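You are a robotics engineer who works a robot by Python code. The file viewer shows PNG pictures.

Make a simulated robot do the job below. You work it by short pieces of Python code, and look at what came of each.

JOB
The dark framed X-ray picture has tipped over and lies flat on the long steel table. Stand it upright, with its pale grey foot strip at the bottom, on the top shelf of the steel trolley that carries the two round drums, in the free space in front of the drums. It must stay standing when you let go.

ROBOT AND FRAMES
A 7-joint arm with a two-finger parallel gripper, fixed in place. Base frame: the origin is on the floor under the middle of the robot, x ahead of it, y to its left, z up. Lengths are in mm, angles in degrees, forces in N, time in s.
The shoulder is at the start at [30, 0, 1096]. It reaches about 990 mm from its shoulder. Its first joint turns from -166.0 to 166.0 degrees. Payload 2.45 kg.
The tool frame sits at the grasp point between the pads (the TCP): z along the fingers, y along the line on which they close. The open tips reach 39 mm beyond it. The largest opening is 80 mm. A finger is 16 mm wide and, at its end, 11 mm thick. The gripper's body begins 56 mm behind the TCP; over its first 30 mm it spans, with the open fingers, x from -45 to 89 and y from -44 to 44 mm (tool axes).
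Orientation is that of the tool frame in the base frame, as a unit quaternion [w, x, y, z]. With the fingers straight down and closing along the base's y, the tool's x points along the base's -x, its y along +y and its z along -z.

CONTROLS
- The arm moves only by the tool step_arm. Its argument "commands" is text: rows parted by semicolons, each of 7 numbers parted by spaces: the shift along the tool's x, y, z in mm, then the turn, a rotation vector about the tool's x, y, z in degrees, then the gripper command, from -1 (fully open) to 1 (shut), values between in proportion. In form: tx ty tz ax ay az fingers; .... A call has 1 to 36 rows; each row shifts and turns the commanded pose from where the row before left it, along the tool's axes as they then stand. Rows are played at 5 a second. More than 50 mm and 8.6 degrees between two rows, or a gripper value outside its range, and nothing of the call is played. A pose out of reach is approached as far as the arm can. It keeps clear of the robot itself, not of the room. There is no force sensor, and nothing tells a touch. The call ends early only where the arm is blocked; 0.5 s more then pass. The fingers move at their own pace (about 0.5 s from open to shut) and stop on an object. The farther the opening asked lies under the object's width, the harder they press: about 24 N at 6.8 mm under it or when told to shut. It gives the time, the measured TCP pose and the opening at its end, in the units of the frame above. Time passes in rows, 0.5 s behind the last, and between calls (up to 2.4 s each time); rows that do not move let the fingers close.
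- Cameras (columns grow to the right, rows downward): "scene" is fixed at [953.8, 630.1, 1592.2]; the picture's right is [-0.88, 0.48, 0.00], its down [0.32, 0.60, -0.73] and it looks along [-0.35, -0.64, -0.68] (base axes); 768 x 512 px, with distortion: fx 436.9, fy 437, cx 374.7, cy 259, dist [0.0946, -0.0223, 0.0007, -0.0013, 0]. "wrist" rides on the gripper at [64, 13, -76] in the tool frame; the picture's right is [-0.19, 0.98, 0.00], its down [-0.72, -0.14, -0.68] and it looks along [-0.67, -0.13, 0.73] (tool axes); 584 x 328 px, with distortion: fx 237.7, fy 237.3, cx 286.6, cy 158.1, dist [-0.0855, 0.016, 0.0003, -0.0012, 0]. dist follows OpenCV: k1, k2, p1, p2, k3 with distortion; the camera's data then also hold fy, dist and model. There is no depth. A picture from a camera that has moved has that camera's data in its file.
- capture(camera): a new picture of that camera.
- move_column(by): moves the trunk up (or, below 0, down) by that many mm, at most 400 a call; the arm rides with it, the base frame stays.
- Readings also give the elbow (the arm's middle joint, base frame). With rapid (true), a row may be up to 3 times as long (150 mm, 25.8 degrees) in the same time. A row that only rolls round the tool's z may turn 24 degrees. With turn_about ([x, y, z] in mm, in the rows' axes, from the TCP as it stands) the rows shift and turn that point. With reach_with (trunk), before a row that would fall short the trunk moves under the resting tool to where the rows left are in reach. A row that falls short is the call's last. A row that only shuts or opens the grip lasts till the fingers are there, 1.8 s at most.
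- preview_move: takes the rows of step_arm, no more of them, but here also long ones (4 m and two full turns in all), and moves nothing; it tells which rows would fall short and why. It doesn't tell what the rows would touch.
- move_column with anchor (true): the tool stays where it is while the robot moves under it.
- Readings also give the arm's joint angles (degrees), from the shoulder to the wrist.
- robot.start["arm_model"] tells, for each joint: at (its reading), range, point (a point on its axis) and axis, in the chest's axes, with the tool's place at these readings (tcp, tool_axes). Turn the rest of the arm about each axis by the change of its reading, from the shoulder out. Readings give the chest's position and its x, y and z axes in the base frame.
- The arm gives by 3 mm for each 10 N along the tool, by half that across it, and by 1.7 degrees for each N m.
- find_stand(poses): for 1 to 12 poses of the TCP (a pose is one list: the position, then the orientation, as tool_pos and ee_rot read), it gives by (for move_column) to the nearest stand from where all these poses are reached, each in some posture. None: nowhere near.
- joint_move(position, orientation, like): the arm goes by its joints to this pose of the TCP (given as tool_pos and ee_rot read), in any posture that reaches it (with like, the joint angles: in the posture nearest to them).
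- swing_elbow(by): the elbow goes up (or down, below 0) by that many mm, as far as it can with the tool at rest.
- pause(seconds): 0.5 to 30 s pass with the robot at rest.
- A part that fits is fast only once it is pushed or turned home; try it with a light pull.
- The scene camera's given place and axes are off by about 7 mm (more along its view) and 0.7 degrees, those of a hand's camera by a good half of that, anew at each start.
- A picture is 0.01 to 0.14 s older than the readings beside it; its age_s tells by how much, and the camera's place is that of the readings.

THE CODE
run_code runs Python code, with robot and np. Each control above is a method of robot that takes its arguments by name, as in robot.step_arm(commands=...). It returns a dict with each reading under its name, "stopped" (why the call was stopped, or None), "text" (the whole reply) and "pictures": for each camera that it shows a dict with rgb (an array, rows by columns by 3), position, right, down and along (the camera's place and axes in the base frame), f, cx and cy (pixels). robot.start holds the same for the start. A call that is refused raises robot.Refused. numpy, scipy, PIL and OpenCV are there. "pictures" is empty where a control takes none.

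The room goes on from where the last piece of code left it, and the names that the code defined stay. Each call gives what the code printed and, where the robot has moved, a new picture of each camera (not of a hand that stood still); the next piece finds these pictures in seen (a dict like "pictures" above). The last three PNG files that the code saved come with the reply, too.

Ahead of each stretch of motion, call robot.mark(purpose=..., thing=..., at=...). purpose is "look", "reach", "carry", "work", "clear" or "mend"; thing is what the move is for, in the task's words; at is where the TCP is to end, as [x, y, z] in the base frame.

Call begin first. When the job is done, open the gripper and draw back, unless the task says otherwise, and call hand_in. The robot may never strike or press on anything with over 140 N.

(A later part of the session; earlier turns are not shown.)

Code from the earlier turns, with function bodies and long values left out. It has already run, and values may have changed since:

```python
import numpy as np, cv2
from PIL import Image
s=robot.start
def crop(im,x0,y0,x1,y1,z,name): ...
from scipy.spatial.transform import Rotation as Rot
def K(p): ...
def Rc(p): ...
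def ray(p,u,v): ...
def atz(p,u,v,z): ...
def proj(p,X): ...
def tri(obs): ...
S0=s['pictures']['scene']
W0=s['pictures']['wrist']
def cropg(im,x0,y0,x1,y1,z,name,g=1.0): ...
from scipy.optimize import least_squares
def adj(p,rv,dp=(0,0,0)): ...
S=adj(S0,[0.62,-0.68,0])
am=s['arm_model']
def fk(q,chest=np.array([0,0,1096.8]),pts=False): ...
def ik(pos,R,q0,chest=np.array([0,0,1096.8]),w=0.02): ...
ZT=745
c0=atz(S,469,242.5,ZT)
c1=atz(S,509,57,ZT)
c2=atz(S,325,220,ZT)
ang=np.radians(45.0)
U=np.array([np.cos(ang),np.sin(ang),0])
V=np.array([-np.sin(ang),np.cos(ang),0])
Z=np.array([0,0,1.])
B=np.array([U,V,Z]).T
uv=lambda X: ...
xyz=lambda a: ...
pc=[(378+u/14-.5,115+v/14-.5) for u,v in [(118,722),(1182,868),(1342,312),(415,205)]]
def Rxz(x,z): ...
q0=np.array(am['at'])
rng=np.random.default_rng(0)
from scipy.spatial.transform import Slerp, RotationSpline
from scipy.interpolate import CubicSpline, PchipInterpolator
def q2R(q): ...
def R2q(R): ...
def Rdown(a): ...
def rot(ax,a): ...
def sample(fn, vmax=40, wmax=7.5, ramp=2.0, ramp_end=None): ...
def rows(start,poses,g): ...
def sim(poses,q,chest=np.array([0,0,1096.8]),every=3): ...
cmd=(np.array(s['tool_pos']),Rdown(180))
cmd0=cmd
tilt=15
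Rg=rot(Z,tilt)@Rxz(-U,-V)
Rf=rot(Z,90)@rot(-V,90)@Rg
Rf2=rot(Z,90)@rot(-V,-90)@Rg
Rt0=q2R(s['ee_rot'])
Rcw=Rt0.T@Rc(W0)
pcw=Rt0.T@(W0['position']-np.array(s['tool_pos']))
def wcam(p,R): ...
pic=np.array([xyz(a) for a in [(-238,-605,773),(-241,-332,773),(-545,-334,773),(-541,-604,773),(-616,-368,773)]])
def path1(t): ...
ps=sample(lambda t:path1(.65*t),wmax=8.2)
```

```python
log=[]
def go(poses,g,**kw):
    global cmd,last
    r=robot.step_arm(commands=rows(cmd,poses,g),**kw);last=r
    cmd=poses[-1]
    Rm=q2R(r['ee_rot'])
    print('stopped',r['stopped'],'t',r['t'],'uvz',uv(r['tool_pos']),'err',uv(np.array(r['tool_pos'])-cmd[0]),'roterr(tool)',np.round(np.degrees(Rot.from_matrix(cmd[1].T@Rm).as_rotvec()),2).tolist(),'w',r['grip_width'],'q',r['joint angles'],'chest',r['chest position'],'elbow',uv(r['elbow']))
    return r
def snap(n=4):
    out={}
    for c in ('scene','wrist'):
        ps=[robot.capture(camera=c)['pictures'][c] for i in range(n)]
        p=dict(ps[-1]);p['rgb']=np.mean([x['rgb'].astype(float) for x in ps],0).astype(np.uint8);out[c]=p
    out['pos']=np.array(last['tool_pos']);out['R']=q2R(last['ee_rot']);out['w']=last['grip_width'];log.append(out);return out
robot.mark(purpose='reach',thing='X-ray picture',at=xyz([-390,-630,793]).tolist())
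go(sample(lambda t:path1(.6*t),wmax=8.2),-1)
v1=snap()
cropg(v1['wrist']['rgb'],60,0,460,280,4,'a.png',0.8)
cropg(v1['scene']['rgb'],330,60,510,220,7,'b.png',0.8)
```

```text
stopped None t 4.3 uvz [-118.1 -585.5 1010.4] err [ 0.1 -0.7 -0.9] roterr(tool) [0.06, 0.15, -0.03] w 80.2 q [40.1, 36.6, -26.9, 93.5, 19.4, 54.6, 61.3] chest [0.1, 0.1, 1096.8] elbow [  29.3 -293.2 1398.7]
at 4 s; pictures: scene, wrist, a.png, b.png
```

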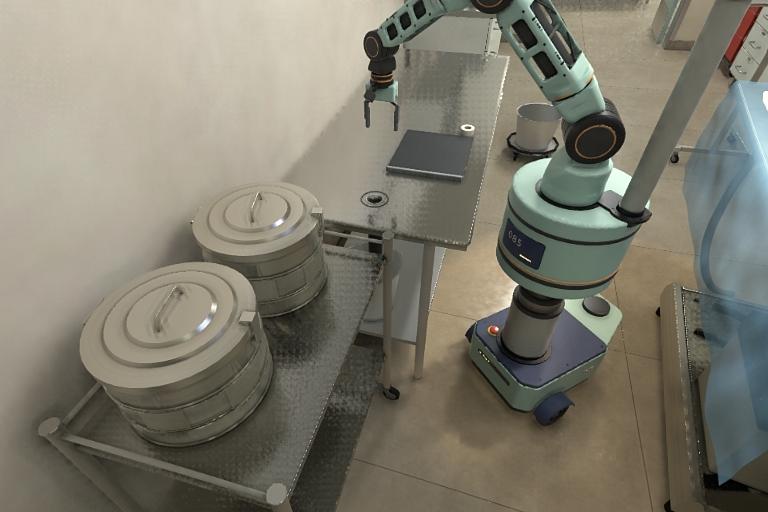

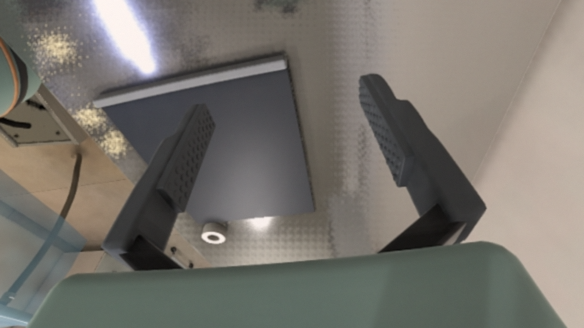

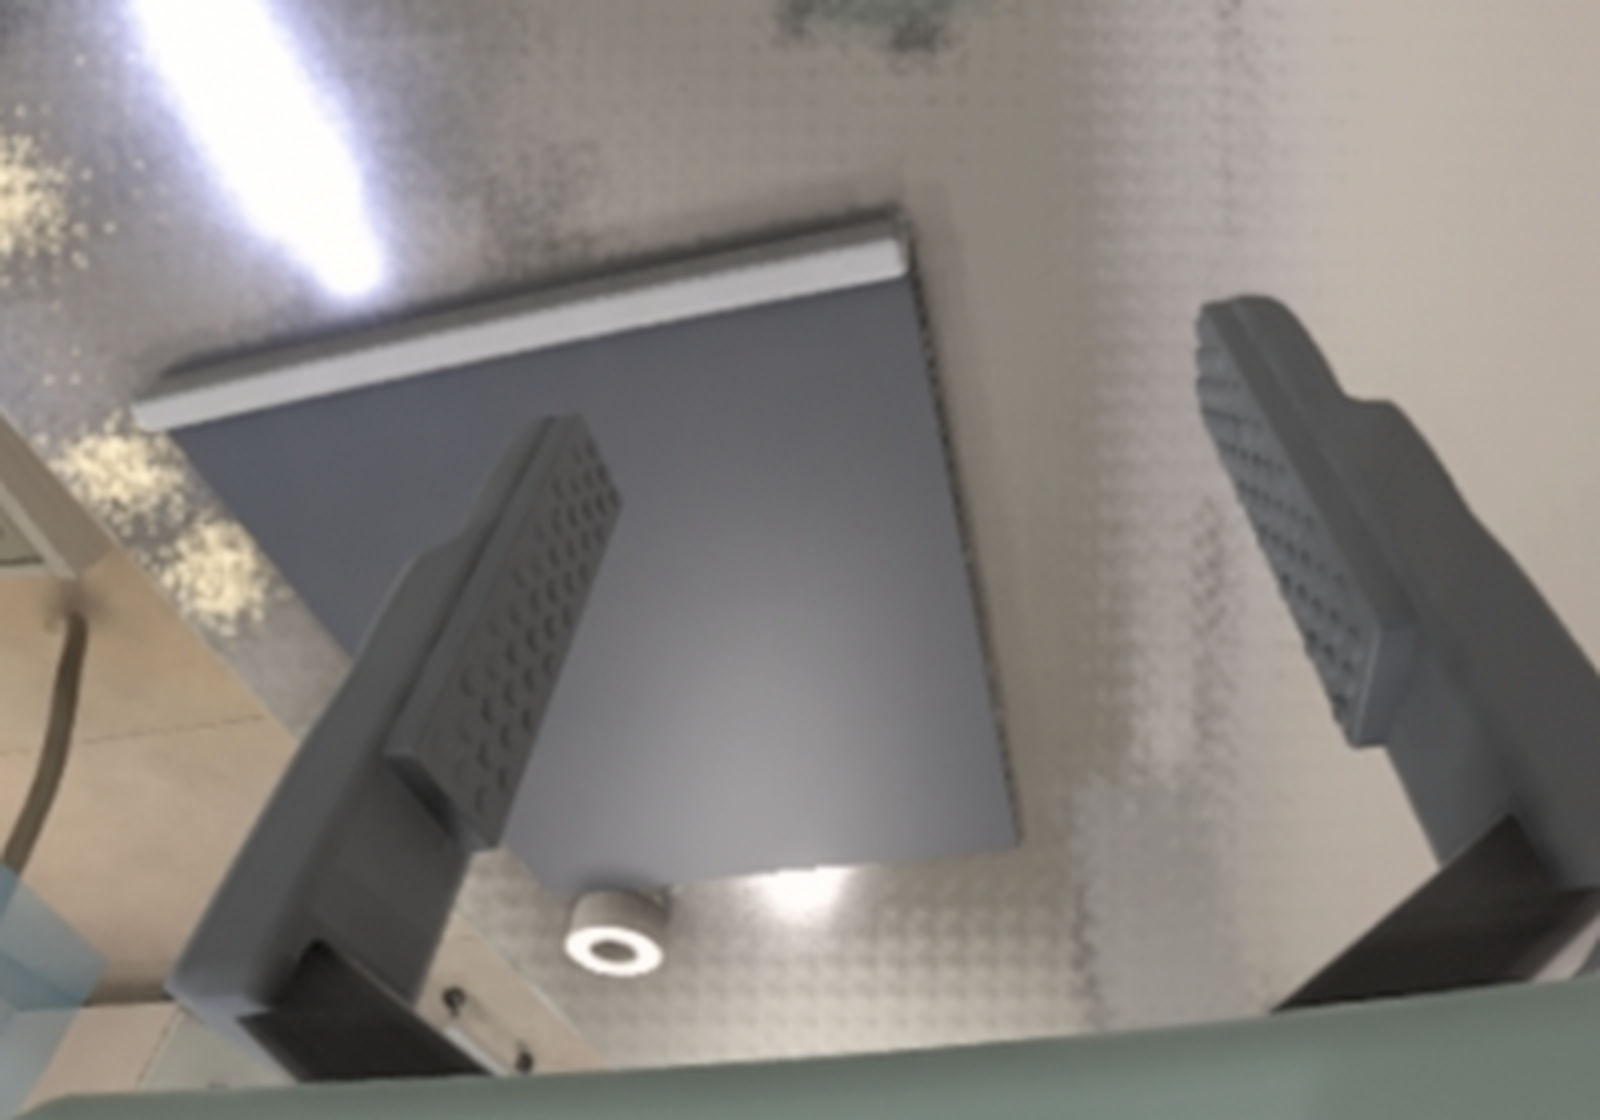

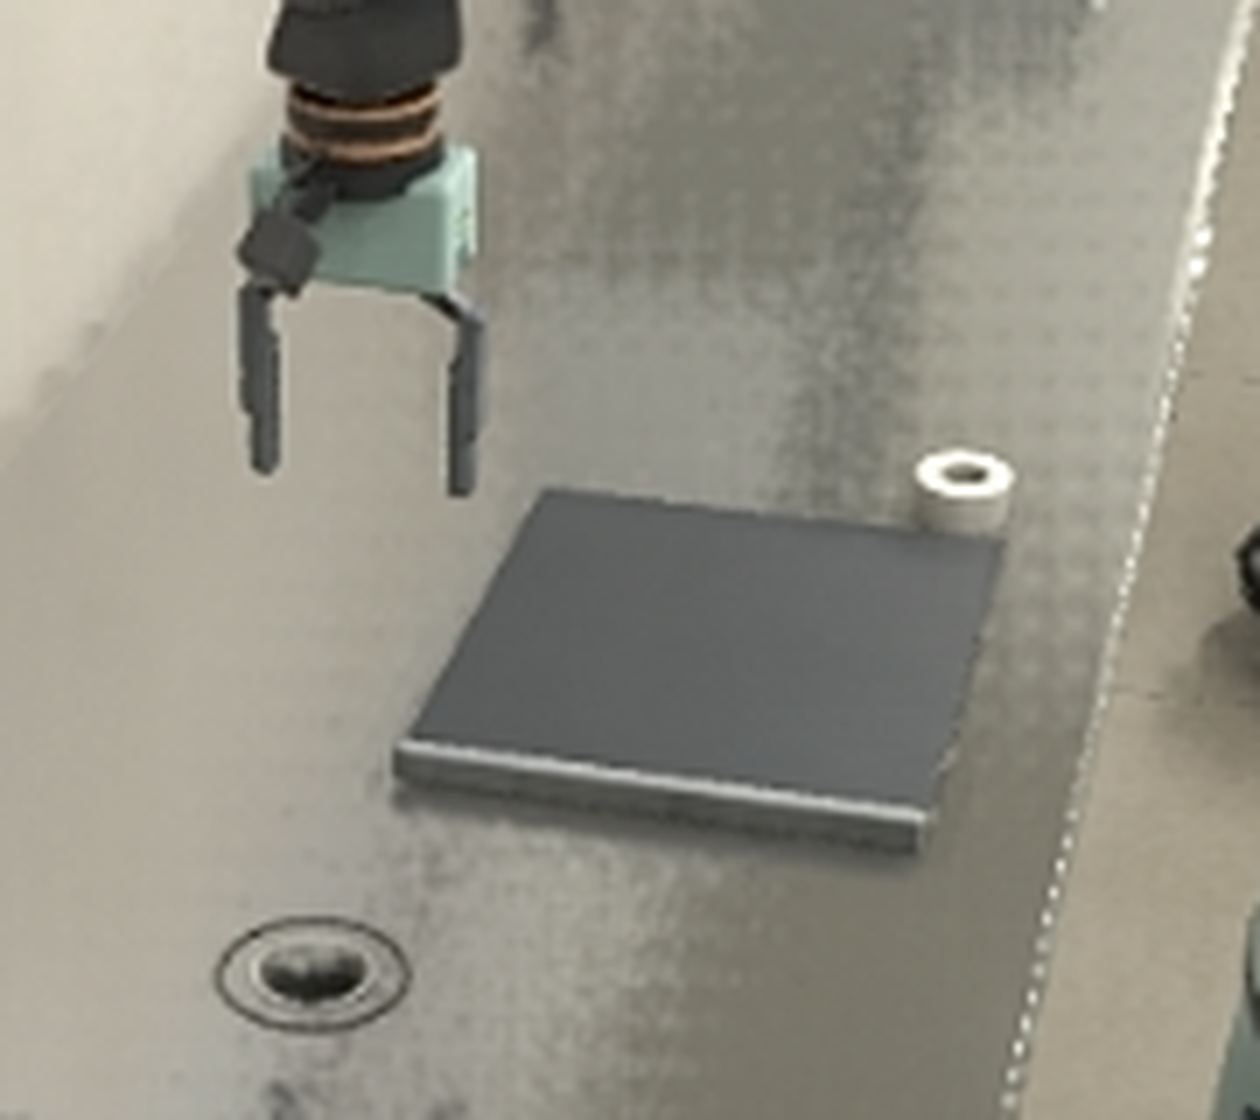

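```python
W1=v1['wrist']
w=lambda u,v:(60+u/4-.5,v/4-.5)
sc=lambda u,v:(378+u/14-.5,115+v/14-.5)
pairs={'foot far':(sc(118,728),w(900,238)),'foot near':(sc(1180,872),w(133,405)),'top far':(sc(415,205),w(1019,846)),'top near':(sc(1342,312),w(552,892)),'roll':(sc(1258,178),w(614,951)),
'foot far bot':(sc(115,785),w(895,218)),'foot near bot':(sc(1168,938),w(165,378))}
for k,(a,b) in pairs.items():
    X,e=tri([(S,*a),(W1,*b)]);print(k,uv(X),e)
p,R=v1['pos'],v1['R']
print(proj(S,[p+R@[0,45,39],p+R@[0,-45,39],p+R@[64,13,-76]]),(330+264/7-.5,60+472/7-.5),(330+461/7-.5,60+494/7-.5),(330+280/7-.5,60+250/7-.5))
```

```text
foot far [-148.3 -579.9  823. ] [array([ 0.7, -0.2]), array([ 1.7, -1.3])]
foot near [-147.5 -325.4  825.4] [array([-0. ,  0.1]), array([-0.1,  0.1])]
top far [-439.1 -578.2  823.6] [array([ 0.5, -0.7]), array([ 0.6, -1.5])]
top near [-449.4 -328.1  817.6] [array([ 0., -0.]), array([-0., -0.])]
roll [-476.2 -357.3  839.7] [array([ 0. , -0.1]), array([ 0. , -0.3])]
foot far bot [-147.1 -579.3  808.2] [array([ 0.9, -0.2]), array([ 2.3, -1.7])]
foot near bot [-147.4 -325.8  807.6] [array([-0.,  0.]), array([-0.1,  0.1])]
[[369.  126.7]
 [396.7 130.3]
 [372.2  99. ]] (367.2142857142857, 126.92857142857143) (395.3571428571429, 130.07142857142856) (369.5, 95.21428571428572)
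at 4 s; pictures: none, as the robot has not moved
```

```python
def tiles(im,cs,r=16,z=14,name='a.png',g=0.7,cols=4):
    T=[]
    for (u,v) in cs:
        u=int(round(u));v=int(round(v))
        a=np.pad(im,((r,r),(r,r),(0,0)))[v:v+2*r,u:u+2*r]
        a=(255*(a/255.)**g).astype(np.uint8)
        a=np.array(Image.fromarray(a).resize((2*r*z,2*r*z),Image.BICUBIC))
        for k in range(0,2*r):
            if (u-r+k)%5==0:
                x=int((k+.5)*z);cv2.line(a,(x,0),(x,10),(255,255,0),1);cv2.putText(a,str(u-r+k),(x-12,24),0,.42,(255,255,0),1)
                for j in range(0,2*r):
                    if (v-r+j)%5==0: cv2.circle(a,(x,int((j+.5)*z)),1,(255,0,0),-1)
            if (v-r+k)%5==0:
                y=int((k+.5)*z);cv2.line(a,(0,y),(10,y),(255,255,0),1);cv2.putText(a,str(v-r+k),(12,y+4),0,.42,(255,255,0),1)
        a[-1]=0;a[:,-1]=0;T.append(a)
    while len(T)%cols:T.append(T[0]*0)
    Image.fromarray(np.vstack([np.hstack(T[i:i+cols]) for i in range(0,len(T),cols)])).save(name)
tiles(W1['rgb'],[(285,60),(97,100),(314,211),(205,228),(370,85),(205,113)],cols=3)
tiles(v1['scene']['rgb'],[(388,170),(461,178),(408,130),(470,133),(368,122),(395,126)],cols=3,name='b.png')
```

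```text
at 4 s; pictures: a.png, b.png
```

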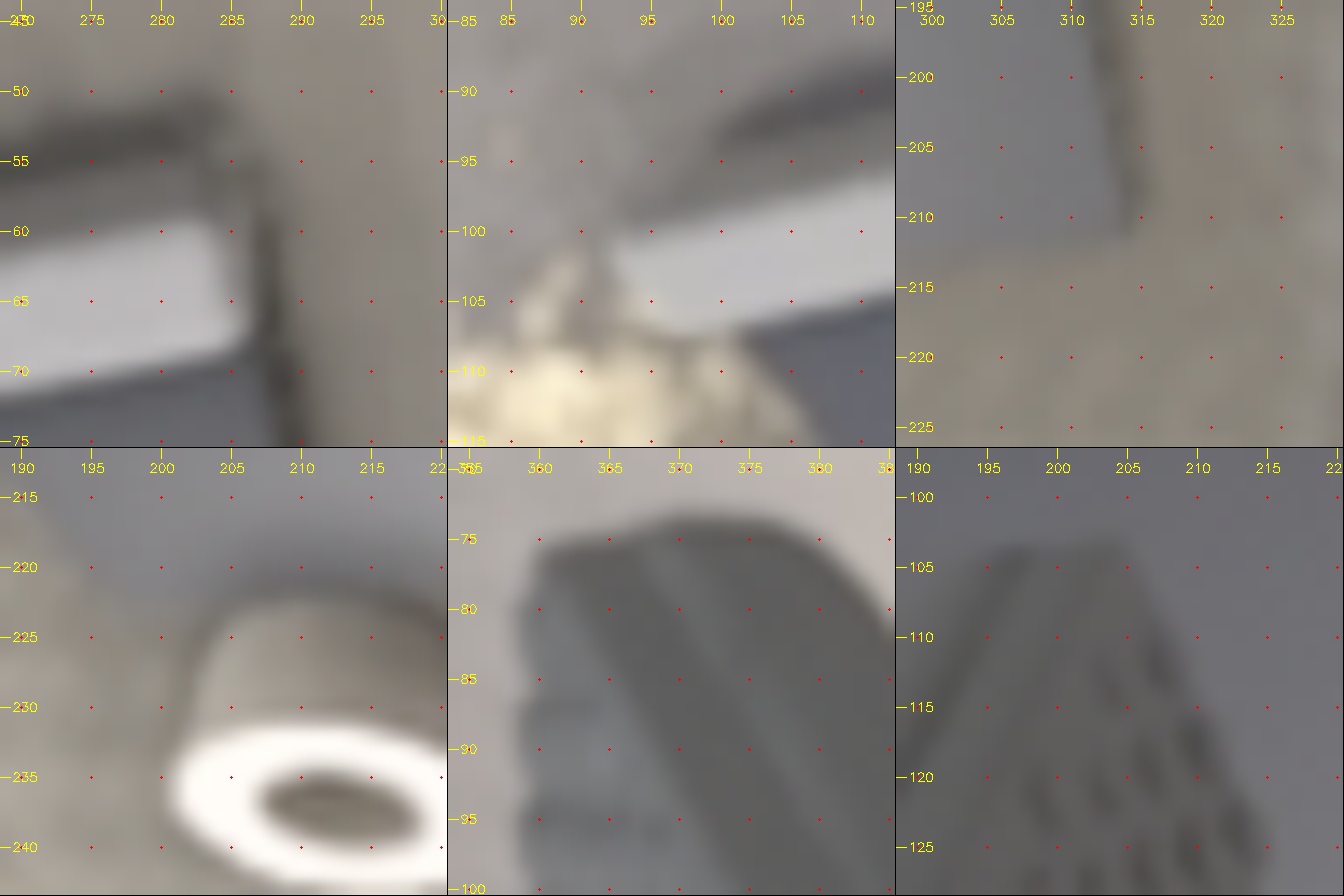

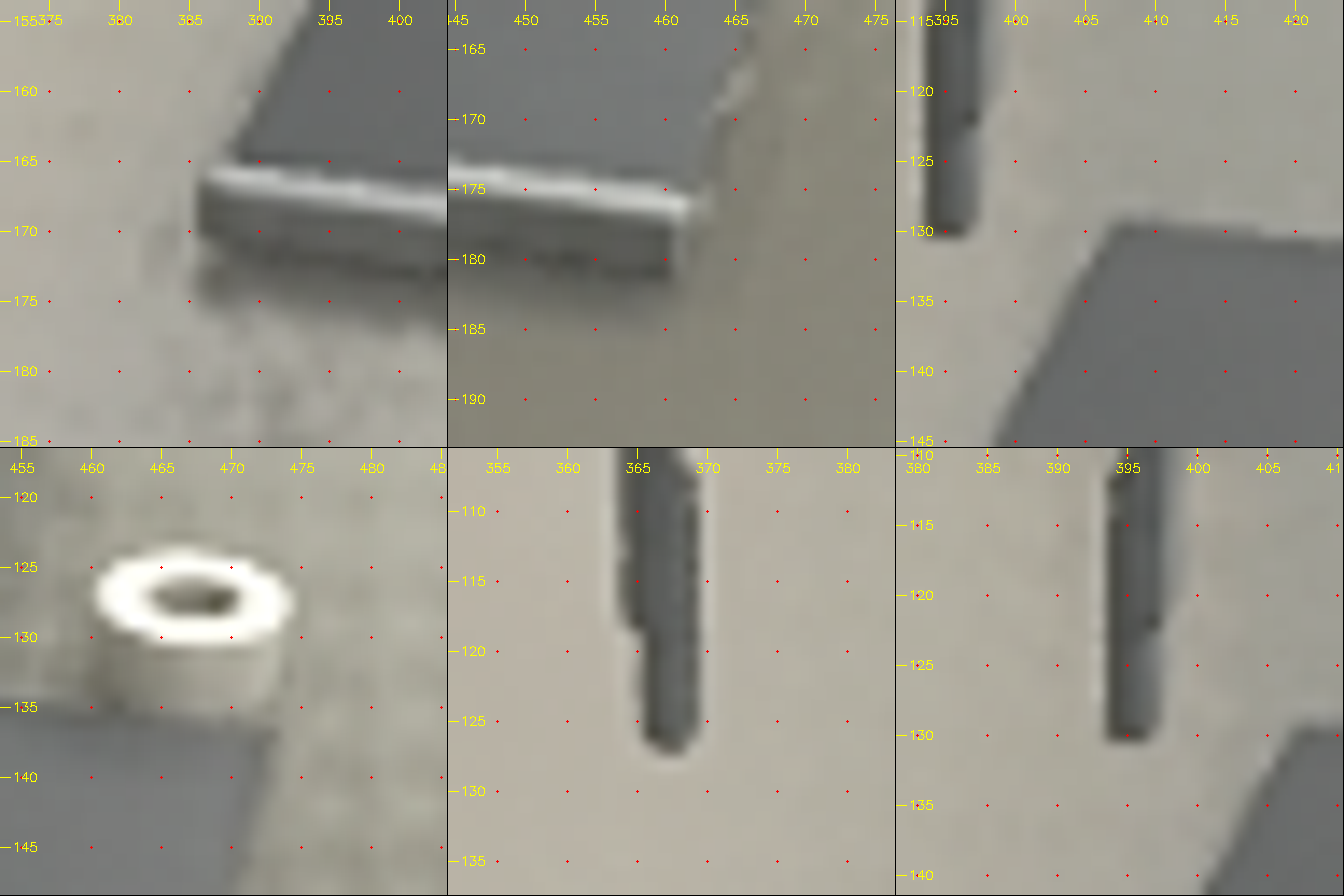

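```python
v0={'pos':np.array(s['tool_pos']),'R':q2R(s['ee_rot']),'wrist':W0,'scene':S0}
def wadj(Wp,x):
    R=Rc(Wp); return adj(Wp,x[:3],R@x[3:6])
def corner(pp,a,b,top=1):
    cu,cv,yaw,Wd,H,zt,th=pp;c,s_=np.cos(np.radians(yaw)),np.sin(np.radians(yaw))
    du,dv=a*H/2,b*Wd/2
    return xyz([cu+c*du-s_*dv,cv+s_*du+c*dv,zt-(0 if top else th)])
obsS=[((1,-1,1),(385.8,166.6)),((1,1,1),(460.8,177.0)),((-1,-1,1),(406.8,129.0)),((-1,1,1),(473.5,136.5)),((1,-1,0),(385.6,171.0)),((1,1,0),(460.4,181.8))]
obsW=[(v1,(1,-1,1),(283.8,58.8)),(v1,(1,1,1),(92.5,101.0)),(v1,(-1,-1,1),(314,211.7)),(v1,(-1,1,1),(196,222.5)),(v1,(1,-1,0),(283,53)),(v1,(1,1,0),(100,93.5))]
tips=[(v0,(0,51,39),(367.8,197.5)),(v0,(0,-40,39),(351.6,180.2)),(v1,(8,45.5,39),(367.3,127.3)),(v1,(8,-45.5,39),(395.3,130.4))]
free={'roll':[(None,(467.3,127.2)),(v1,(212.8,237.3))],'post2':[(None,(276,493.3)),(v0,(565.8,206.2))],'latch':[(None,(316.7,209.7)),(v0,(363.8,233.8))]}
def BA():
    global S,wx,pp,F
    ks=list(free)
    X0=[tri([((S if v is None else v['wrist']),*o) for v,o in free[k]])[0] for k in ks]
    def f(x):
        Sx=adj(S0,x[:3],Rc(S0)@x[3:6]);r=[x[:3]/.5,x[3:6]/[4,4,7],x[6:9]/.3,x[9:12]/2.5]
        for c,o in obsS:r.append((proj(Sx,corner(x[12:19],*c))[0]-o)/.6)
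        for v,c,o in obsW:r.append((proj(wadj(v['wrist'],x[6:12]),corner(x[12:19],*c))[0]-o)/1.)
        for v,c,o in tips:r.append((proj(Sx,v['pos']+v['R']@np.array(c))[0]-o)/.7)
        for i,k in enumerate(ks):
            for v,o in free[k]:r.append((proj(Sx if v is None else wadj(v['wrist'],x[6:12]),x[19+3*i:22+3*i])[0]-o)/(.6 if v is None else 1.))
        return np.concatenate(r)
    x0=np.r_[.6,-.6,0,np.zeros(9),-294,-452,0,254,295,823,20,np.ravel(X0)]
    r=least_squares(f,x0,diff_step=None,x_scale='jac');x=r.x
    sd=np.sqrt(np.diag(np.linalg.inv(r.jac.T@r.jac)))
    S=adj(S0,x[:3],Rc(S0)@x[3:6]);wx=x[6:12];pp=x[12:19];F={k:x[19+3*i:22+3*i] for i,k in enumerate(ks)}
    print('cams',np.round(x[:12],2).tolist());print('pic',pp,'sd',sd[12:19]);print({k:uv(X) for k,X in F.items()});print('res',r.fun)
BA()
zt=pp[5]-pp[6]
print('table edge scene',[uv(atz(S,u,v,zt)) for u,v in [(469,242.5),(330+1090/7-.5,60+755/7-.5),(330+1160/7-.5,60+430/7-.5),(509,57),(325,220)]])
print('table edge wrist',[uv(atz(wadj(W1,wx),*w(u,v),zt)) for u,v in [(5,410),(110,535),(300,730),(610,1065)]])
```

```text
cams [0.61, -0.53, 0.17, -1.45, 2.46, -0.4, 0.03, 0.11, -0.23, 0.82, -3.22, -0.54]
pic [-295.6 -451.3    0.2  254.2  298.2  819.6   16.4] sd [4.  1.7 0.3 1.9 3.3 2.6 1.5]
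{'roll': array([-485.7, -353.4,  832. ]), 'post2': array([ 901.2, -467.6,  832.6]), 'latch': array([ 361.3, -605.7,  987.6])}
res [ 1.2 -1.1  0.3 -0.4  0.6 -0.1  0.1  0.4 -0.8  0.3 -1.3 -0.2  0.3  0.4
  0.3  0.9 -0.3 -1.5 -0.8 -0.8  0.6  0.2 -0.2  0.2 -0.4 -0.6  0.8 -0.7
  0.2 -0.6 -2.2  1.1  0.5  0.2  0.4  0.7  0.7  0.6  0.4  0.2 -0.5 -0.4
 -0.2  0.3  0.  -0.   0.  -0.  -0.4 -0.1  0.5 -0.8  0.   0.  -0.   0. ]
table edge scene [array([ 155.2, -253.9,  803.2]), array([-260.4, -256.2,  803.2]), array([-628.5, -259.2,  803.2]), array([-1386.7,  -266.2,   803.2]), array([ 169.9, -677.4,  803.2])]
table edge wrist [array([-144. , -256.1,  803.2]), array([-200.4, -253.8,  803.2]), array([-317.8, -260.1,  803.2]), array([-695. , -253.1,  803.2])]
at 4 s; pictures: none, as the robot has not moved
```

```python
a0=uv(cmd[0])
def path2(t):
    P=PchipInterpolator([0,.55,1],[a0,[-240,-604,965],[-296,-608,885]])(t)
    return xyz(P),Rdown(45-90*t)
ps=sample(path2,wmax=8.2)
print(len(ps),robot.preview_move(commands=rows(cmd,ps,-1))['text'])
robot.mark(purpose='reach',thing='X-ray picture',at=xyz([-296,-608,885]).tolist())
go(ps,-1)
v2=snap()
cropg(v2['wrist']['rgb'],0,0,584,280,3,'a.png',0.8)
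cropg(v2['scene']['rgb'],330,60,510,220,7,'b.png',0.8)
print([np.round(proj(wadj(v2['wrist'],wx),corner(pp,*c))[0],1) for c in [(1,-1,1),(1,1,1),(-1,-1,1),(-1,1,1)]],proj(wadj(v2['wrist'],wx),F['roll']))
```

```text
13 every row is in reach
stopped None t 7.5 uvz [-298.8 -609.7  884.4] err [-2.8 -1.7 -0.6] roterr(tool) [0.23, -0.34, -0.08] w 80.2 q [51.2, 62.2, -40.7, 74.5, 42.5, 59.0, 126.2] chest [0.2, 0.1, 1096.8] elbow [ -45.3 -388.6 1257.6]
[array([112.1, 154.8]), array([224.4, 273.4]), array([505. ,  95.1]), array([426., 257.])] [[466.4 253.1]]
at 7 s; pictures: scene, wrist, a.png, b.png
```

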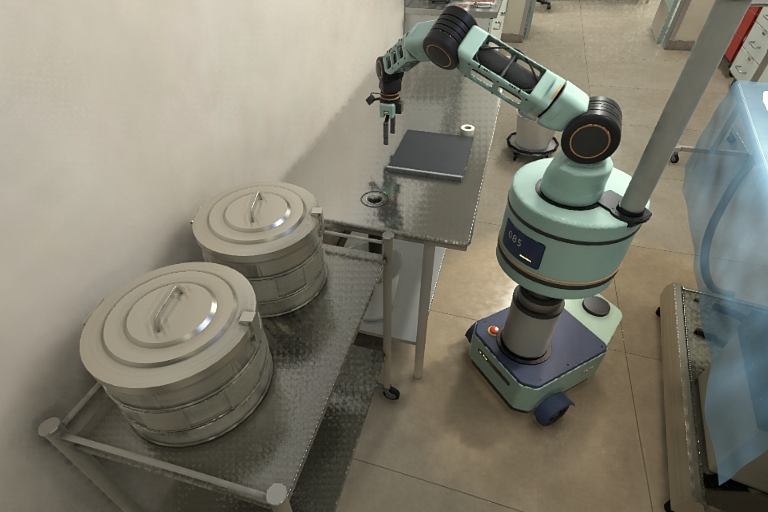

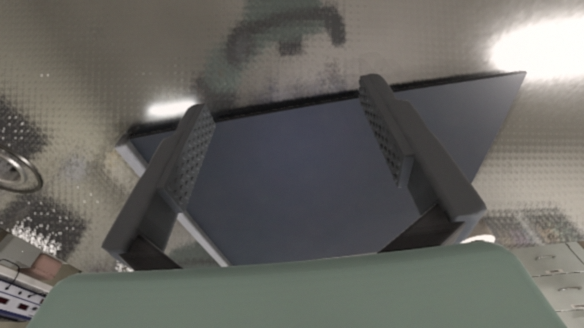

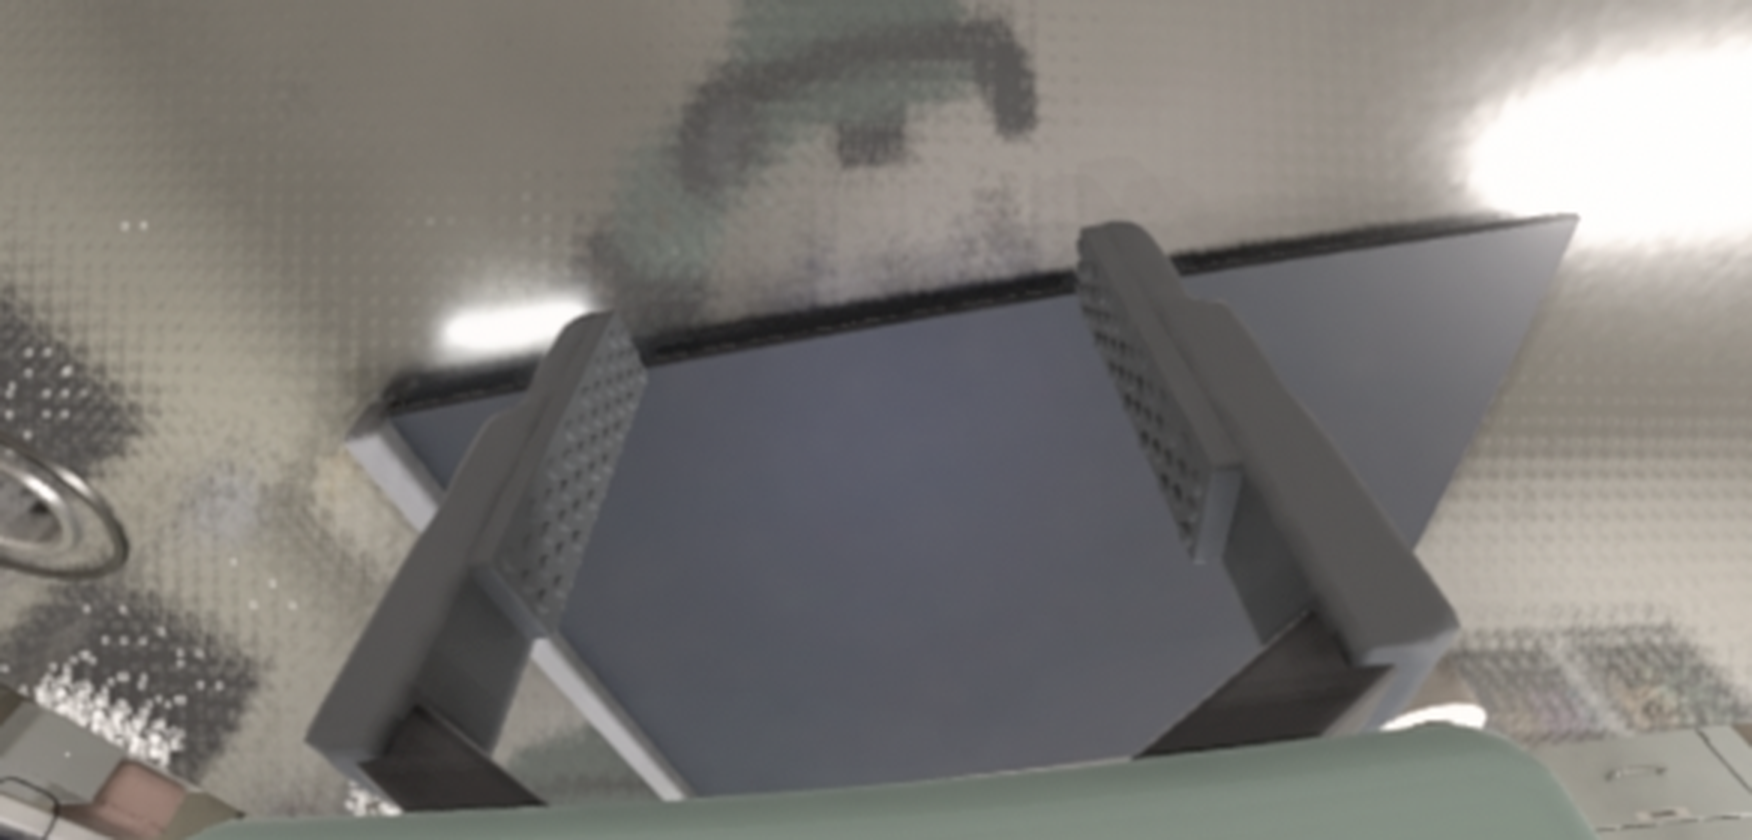

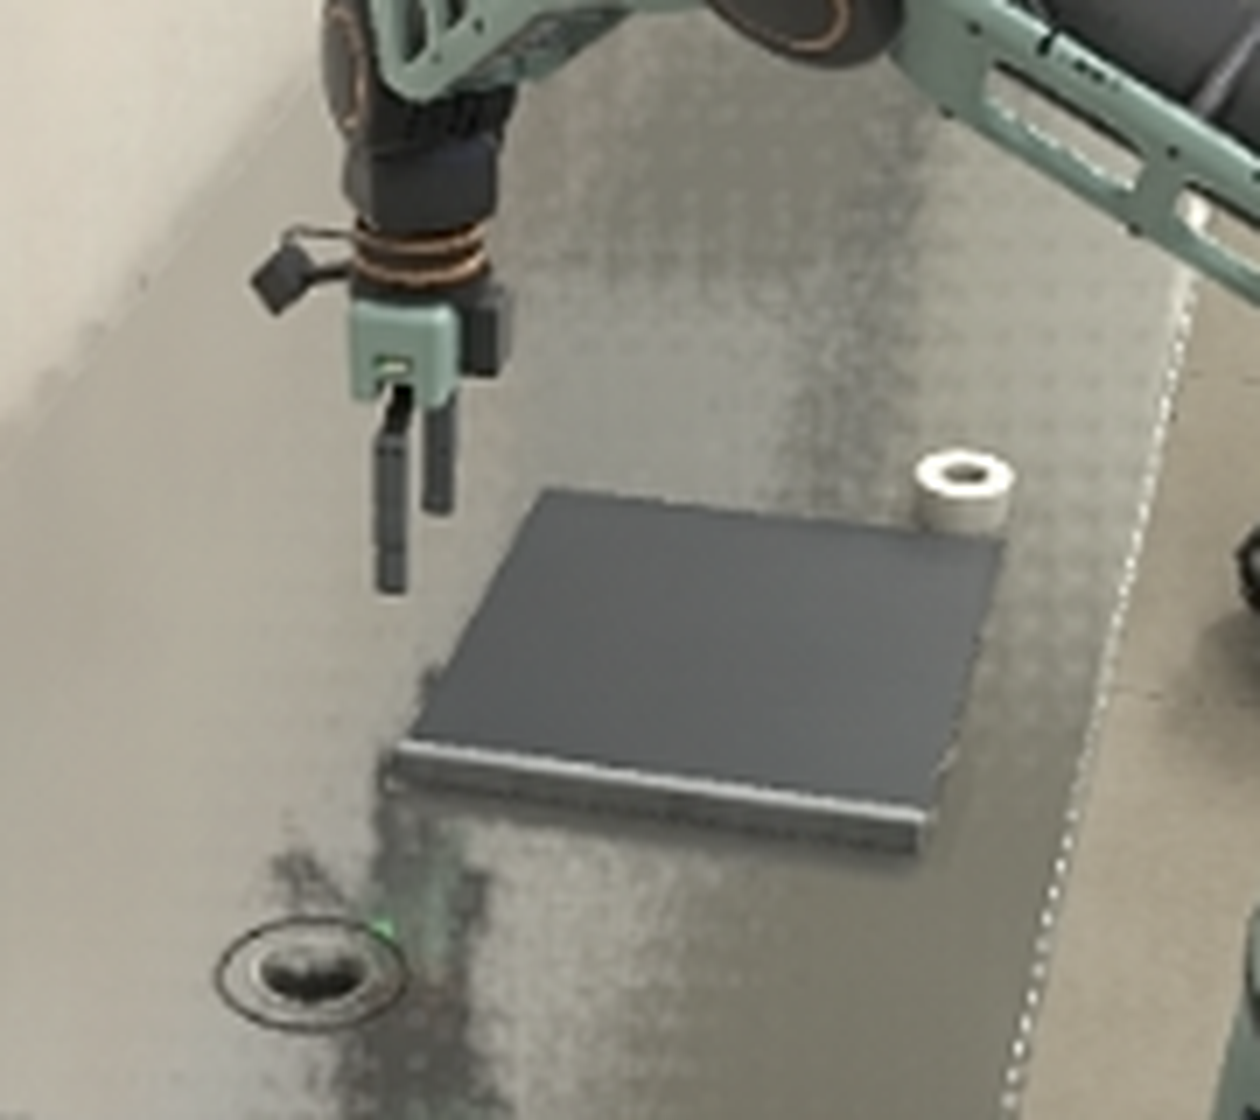

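```python
W2=v2['wrist']
tiles(W2['rgb'],[(124,140),(520,75),(290,103),(478,238),(20,170),(228,258)],cols=3,g=0.55)
tiles(v2['scene']['rgb'],[(386,140),(393,130),(374,198)],cols=3,name='b.png')
tiles(W1['rgb'],[(280,66),(305,150),(102,104)],cols=3,name='c.png',g=.55)
```

```text
at 7 s; pictures: a.png, b.png, c.png
```

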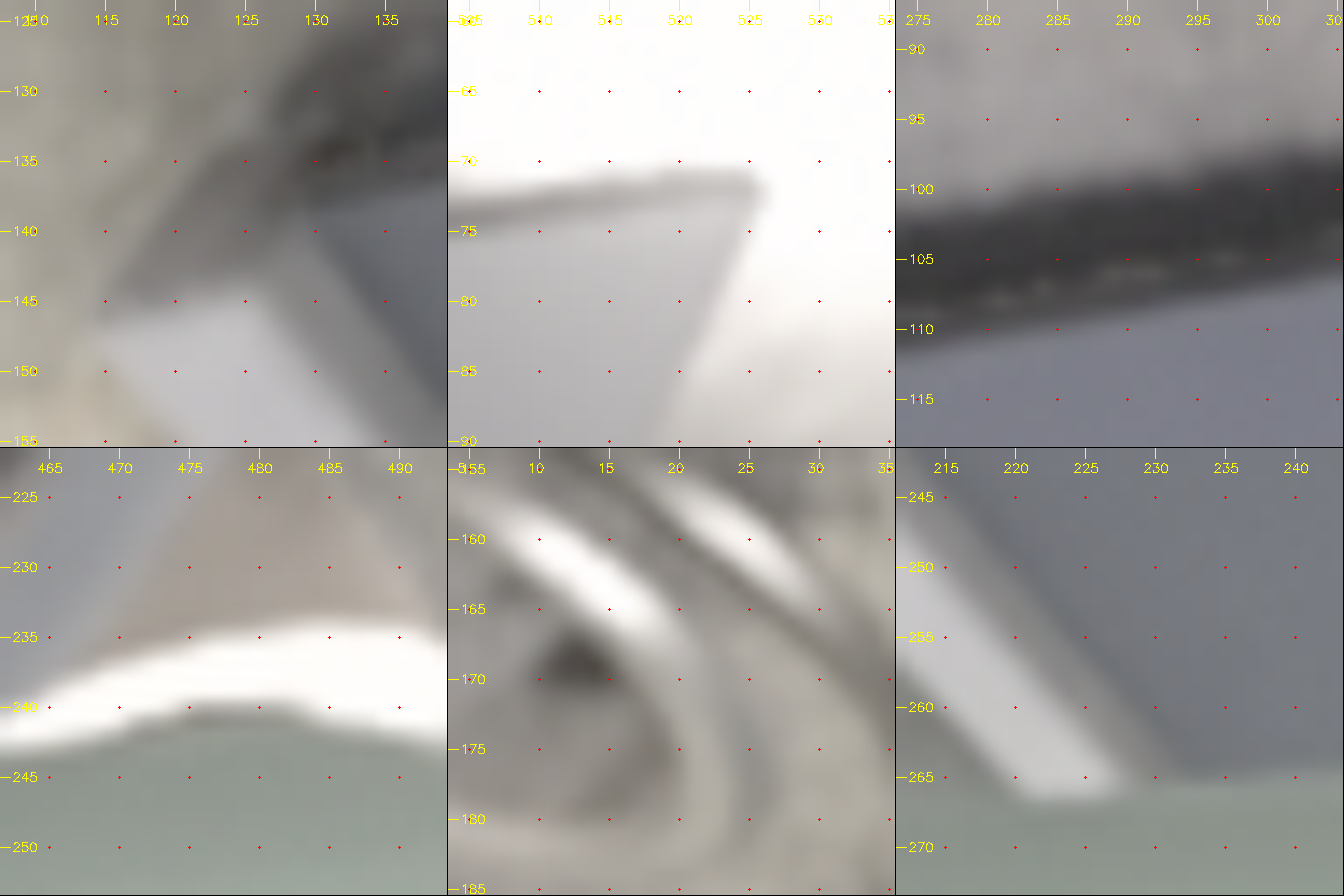

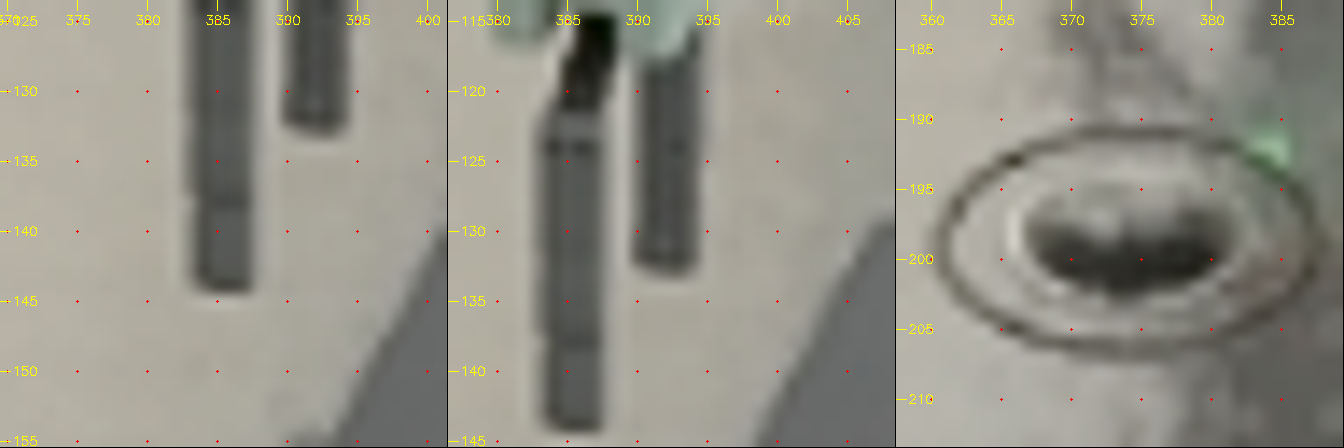

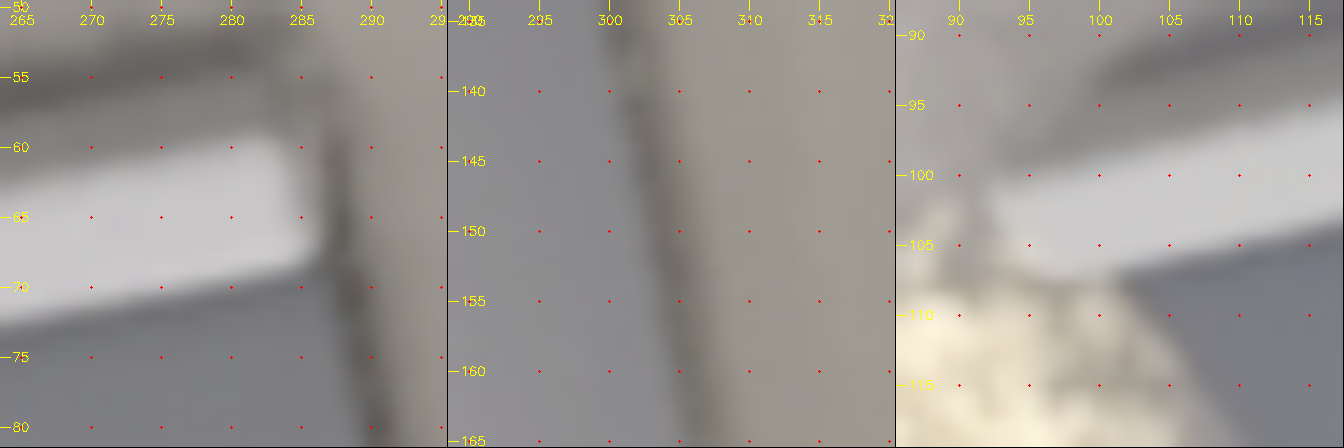

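```python
def pframe(pp):
    u0,v0_,z0,yaw,tl=pp[:5]
    R=rot(Z,yaw)@rot(V,-tl)@np.array([-U,V,Z]).T   # columns a,b,n (left-handed is fine here)
    return xyz([u0,v0_,z0]),R
def ppt(pp,a,b,n):
    o,R=pframe(pp);Wd,H,h,f,st=pp[5:10]
    A={'0':0,'h':h,'H':H}[a];N={'ft':0,'fb':-f,'pt':-st}[n]
    return o+R@np.array([A,b*Wd/2,N])
obs=[(None,('0',-1,'ft'),(385.8,166.6)),(None,('0',1,'ft'),(460.8,177.0)),(None,('H',-1,'pt'),(406.8,129.0)),(None,('H',1,'pt'),(473.5,136.5)),(None,('0',-1,'fb'),(385.6,171.2)),(None,('0',1,'fb'),(460.4,181.8)),
(v1,('0',-1,'ft'),(283.3,58.8)),(v1,('h',-1,'ft'),(286,68)),(v1,('0',1,'ft'),(92.3,101.0)),(v1,('h',1,'ft'),(96,108.3)),(v1,('H',-1,'pt'),(314,211.7)),(v1,('H',1,'pt'),(196,222.5)),(v1,('0',-1,'fb'),(282,53.5)),(v1,('0',1,'fb'),(100,94)),
(v2,('0',-1,'ft'),(114.3,146.8)),(v2,('h',-1,'ft'),(126,144.3)),(v2,('0',-1,'fb'),(123,134)),(v2,('h',-1,'pt'),(129.5,138.5)),(v2,('H',-1,'pt'),(526,72))]
tips+= [(v2,(0,-51,39),(385.4,144.3)),(v2,(0,40,39),(392,133.2))]
def BA():
    global S,wx,pp,F
    ks=list(free)
    X0=[tri([((S if v is None else v['wrist']),*o) for v,o in free[k]])[0] for k in ks]
    def f(x):
        Sx=adj(S0,x[:3],Rc(S0)@x[3:6]);r=[x[:3]/.5,x[3:6]/[4,4,7],x[6:9]/.35,x[9:12]/2.5]
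        cam=lambda v:Sx if v is None else wadj(v['wrist'],x[6:12])
        for v,c,o in obs:r.append((proj(cam(v),ppt(x[12:22],*c))[0]-o)/(.6 if v is None else 1.))
        for v,c,o in tips:r.append((proj(Sx,v['pos']+v['R']@np.array(c))[0]-o)/.7)
        for i,k in enumerate(ks):
            for v,o in free[k]:r.append((proj(cam(v),x[22+3*i:25+3*i])[0]-o)/(.6 if v is None else 1.))
        return np.concatenate(r)
    x0=np.r_[.6,-.6,0,np.zeros(9),-147,-451,820,0,1.4,254,298,10,20,8,np.ravel(X0)]
    r=least_squares(f,x0,x_scale='jac');x=r.x
    sd=np.sqrt(np.diag(np.linalg.inv(r.jac.T@r.jac)))
    S=adj(S0,x[:3],Rc(S0)@x[3:6]);wx=x[6:12];pp=x[12:22];F={k:x[22+3*i:25+3*i] for i,k in enumerate(ks)}
    print('cams',np.round(x[:12],2).tolist());print('pic',pp,'sd',sd[12:22]);print({k:uv(X) for k,X in F.items()});print('res',r.fun)
BA()
for c in [('0',-1,'ft'),('0',-1,'fb'),('h',-1,'pt'),('H',-1,'pt'),('H',1,'pt'),('0',1,'fb')]:print(c,uv(ppt(pp,*c)))
```

```text
cams [0.46, -0.49, 0.22, -1.99, 0.74, -7.33, 0.16, 0.53, -0.2, 1.47, -0.11, 1.97]
pic [-152.4 -450.2  816.1    0.2    1.   258.3  318.8   11.3   17.3    7.4] sd [0.9 0.8 1.4 0.3 0.4 1.4 2.9 0.7 1.  1.3]
{'roll': array([-499.2, -351.9,  824.8]), 'post2': array([ 906.1, -466.8,  835.6]), 'latch': array([ 363. , -605.8,  989. ])}
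res [ 0.9 -1.   0.4 -0.5  0.2 -1.   0.5  1.5 -0.6  0.6 -0.   0.8 -0.1 -0.1
  0.9  0.5  0.7 -0.4 -0.3  0.2  0.2 -0.3  0.4  0.1 -0.1  0.1 -0.9  0.3
 -0.5 -0.1  1.5 -0.2 -0.2 -0.9  1.5  0.8  1.2 -0.  -1.   0.4 -0.6 -0.3
 -0.7 -0.   0.7 -0.3  0.   0.1 -0.1  0.5  0.6  0.6  0.4  0.2 -0.8 -0.5
 -0.7  0.2 -0.7  0.1 -0.6 -0.4  0.  -0.1  0.  -0.1 -0.2 -0.1  0.2 -0.4
 -0.2 -0.2  0.1 -0.2]
('0', -1, 'ft') [-151.9 -579.3  816.1]
('0', -1, 'fb') [-151.6 -579.3  798.9]
('h', -1, 'pt') [-163.1 -579.4  808.5]
('H', -1, 'pt') [-470.6 -580.5  803.2]
('H', 1, 'pt') [-471.6 -322.2  803.2]
('0', 1, 'fb') [-152.6 -321.   798.9]
at 7 s; pictures: none, as the robot has not moved
```

```python
r=robot.capture(camera='wrist');print(r['text'])
def line(a,b):
    sl=Slerp([0,1],Rot.from_matrix([a[1],b[1]]))
    return lambda t:(a[0]+(b[0]-a[0])*t,sl(min(max(t,0),1)).as_matrix())
tgt=(xyz([-280,-596,841.5]),Rdown(-45))
robot.mark(purpose='reach',thing='X-ray picture',at=tgt[0].tolist())
go(sample(line(cmd,tgt),vmax=14,ramp=1,ramp_end=2),-1)
v3=snap()
cropg(v3['wrist']['rgb'],0,0,584,280,3,'a.png',0.7)
cropg(v3['scene']['rgb'],360,100,480,200,10,'b.png',0.8)
```

```text
taken
stopped None t 8.9 uvz [-280.5 -596.6  840.3] err [-0.5 -0.6 -1.2] roterr(tool) [0.38, -0.28, -0.23] w 80.2 q [50.2, 63.8, -38.7, 78.9, 44.6, 53.3, 124.3] chest [0.2, 0.1, 1096.8] elbow [ -35.6 -396.8 1247. ]
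at 9 s; pictures: scene, wrist, a.png, b.png
```

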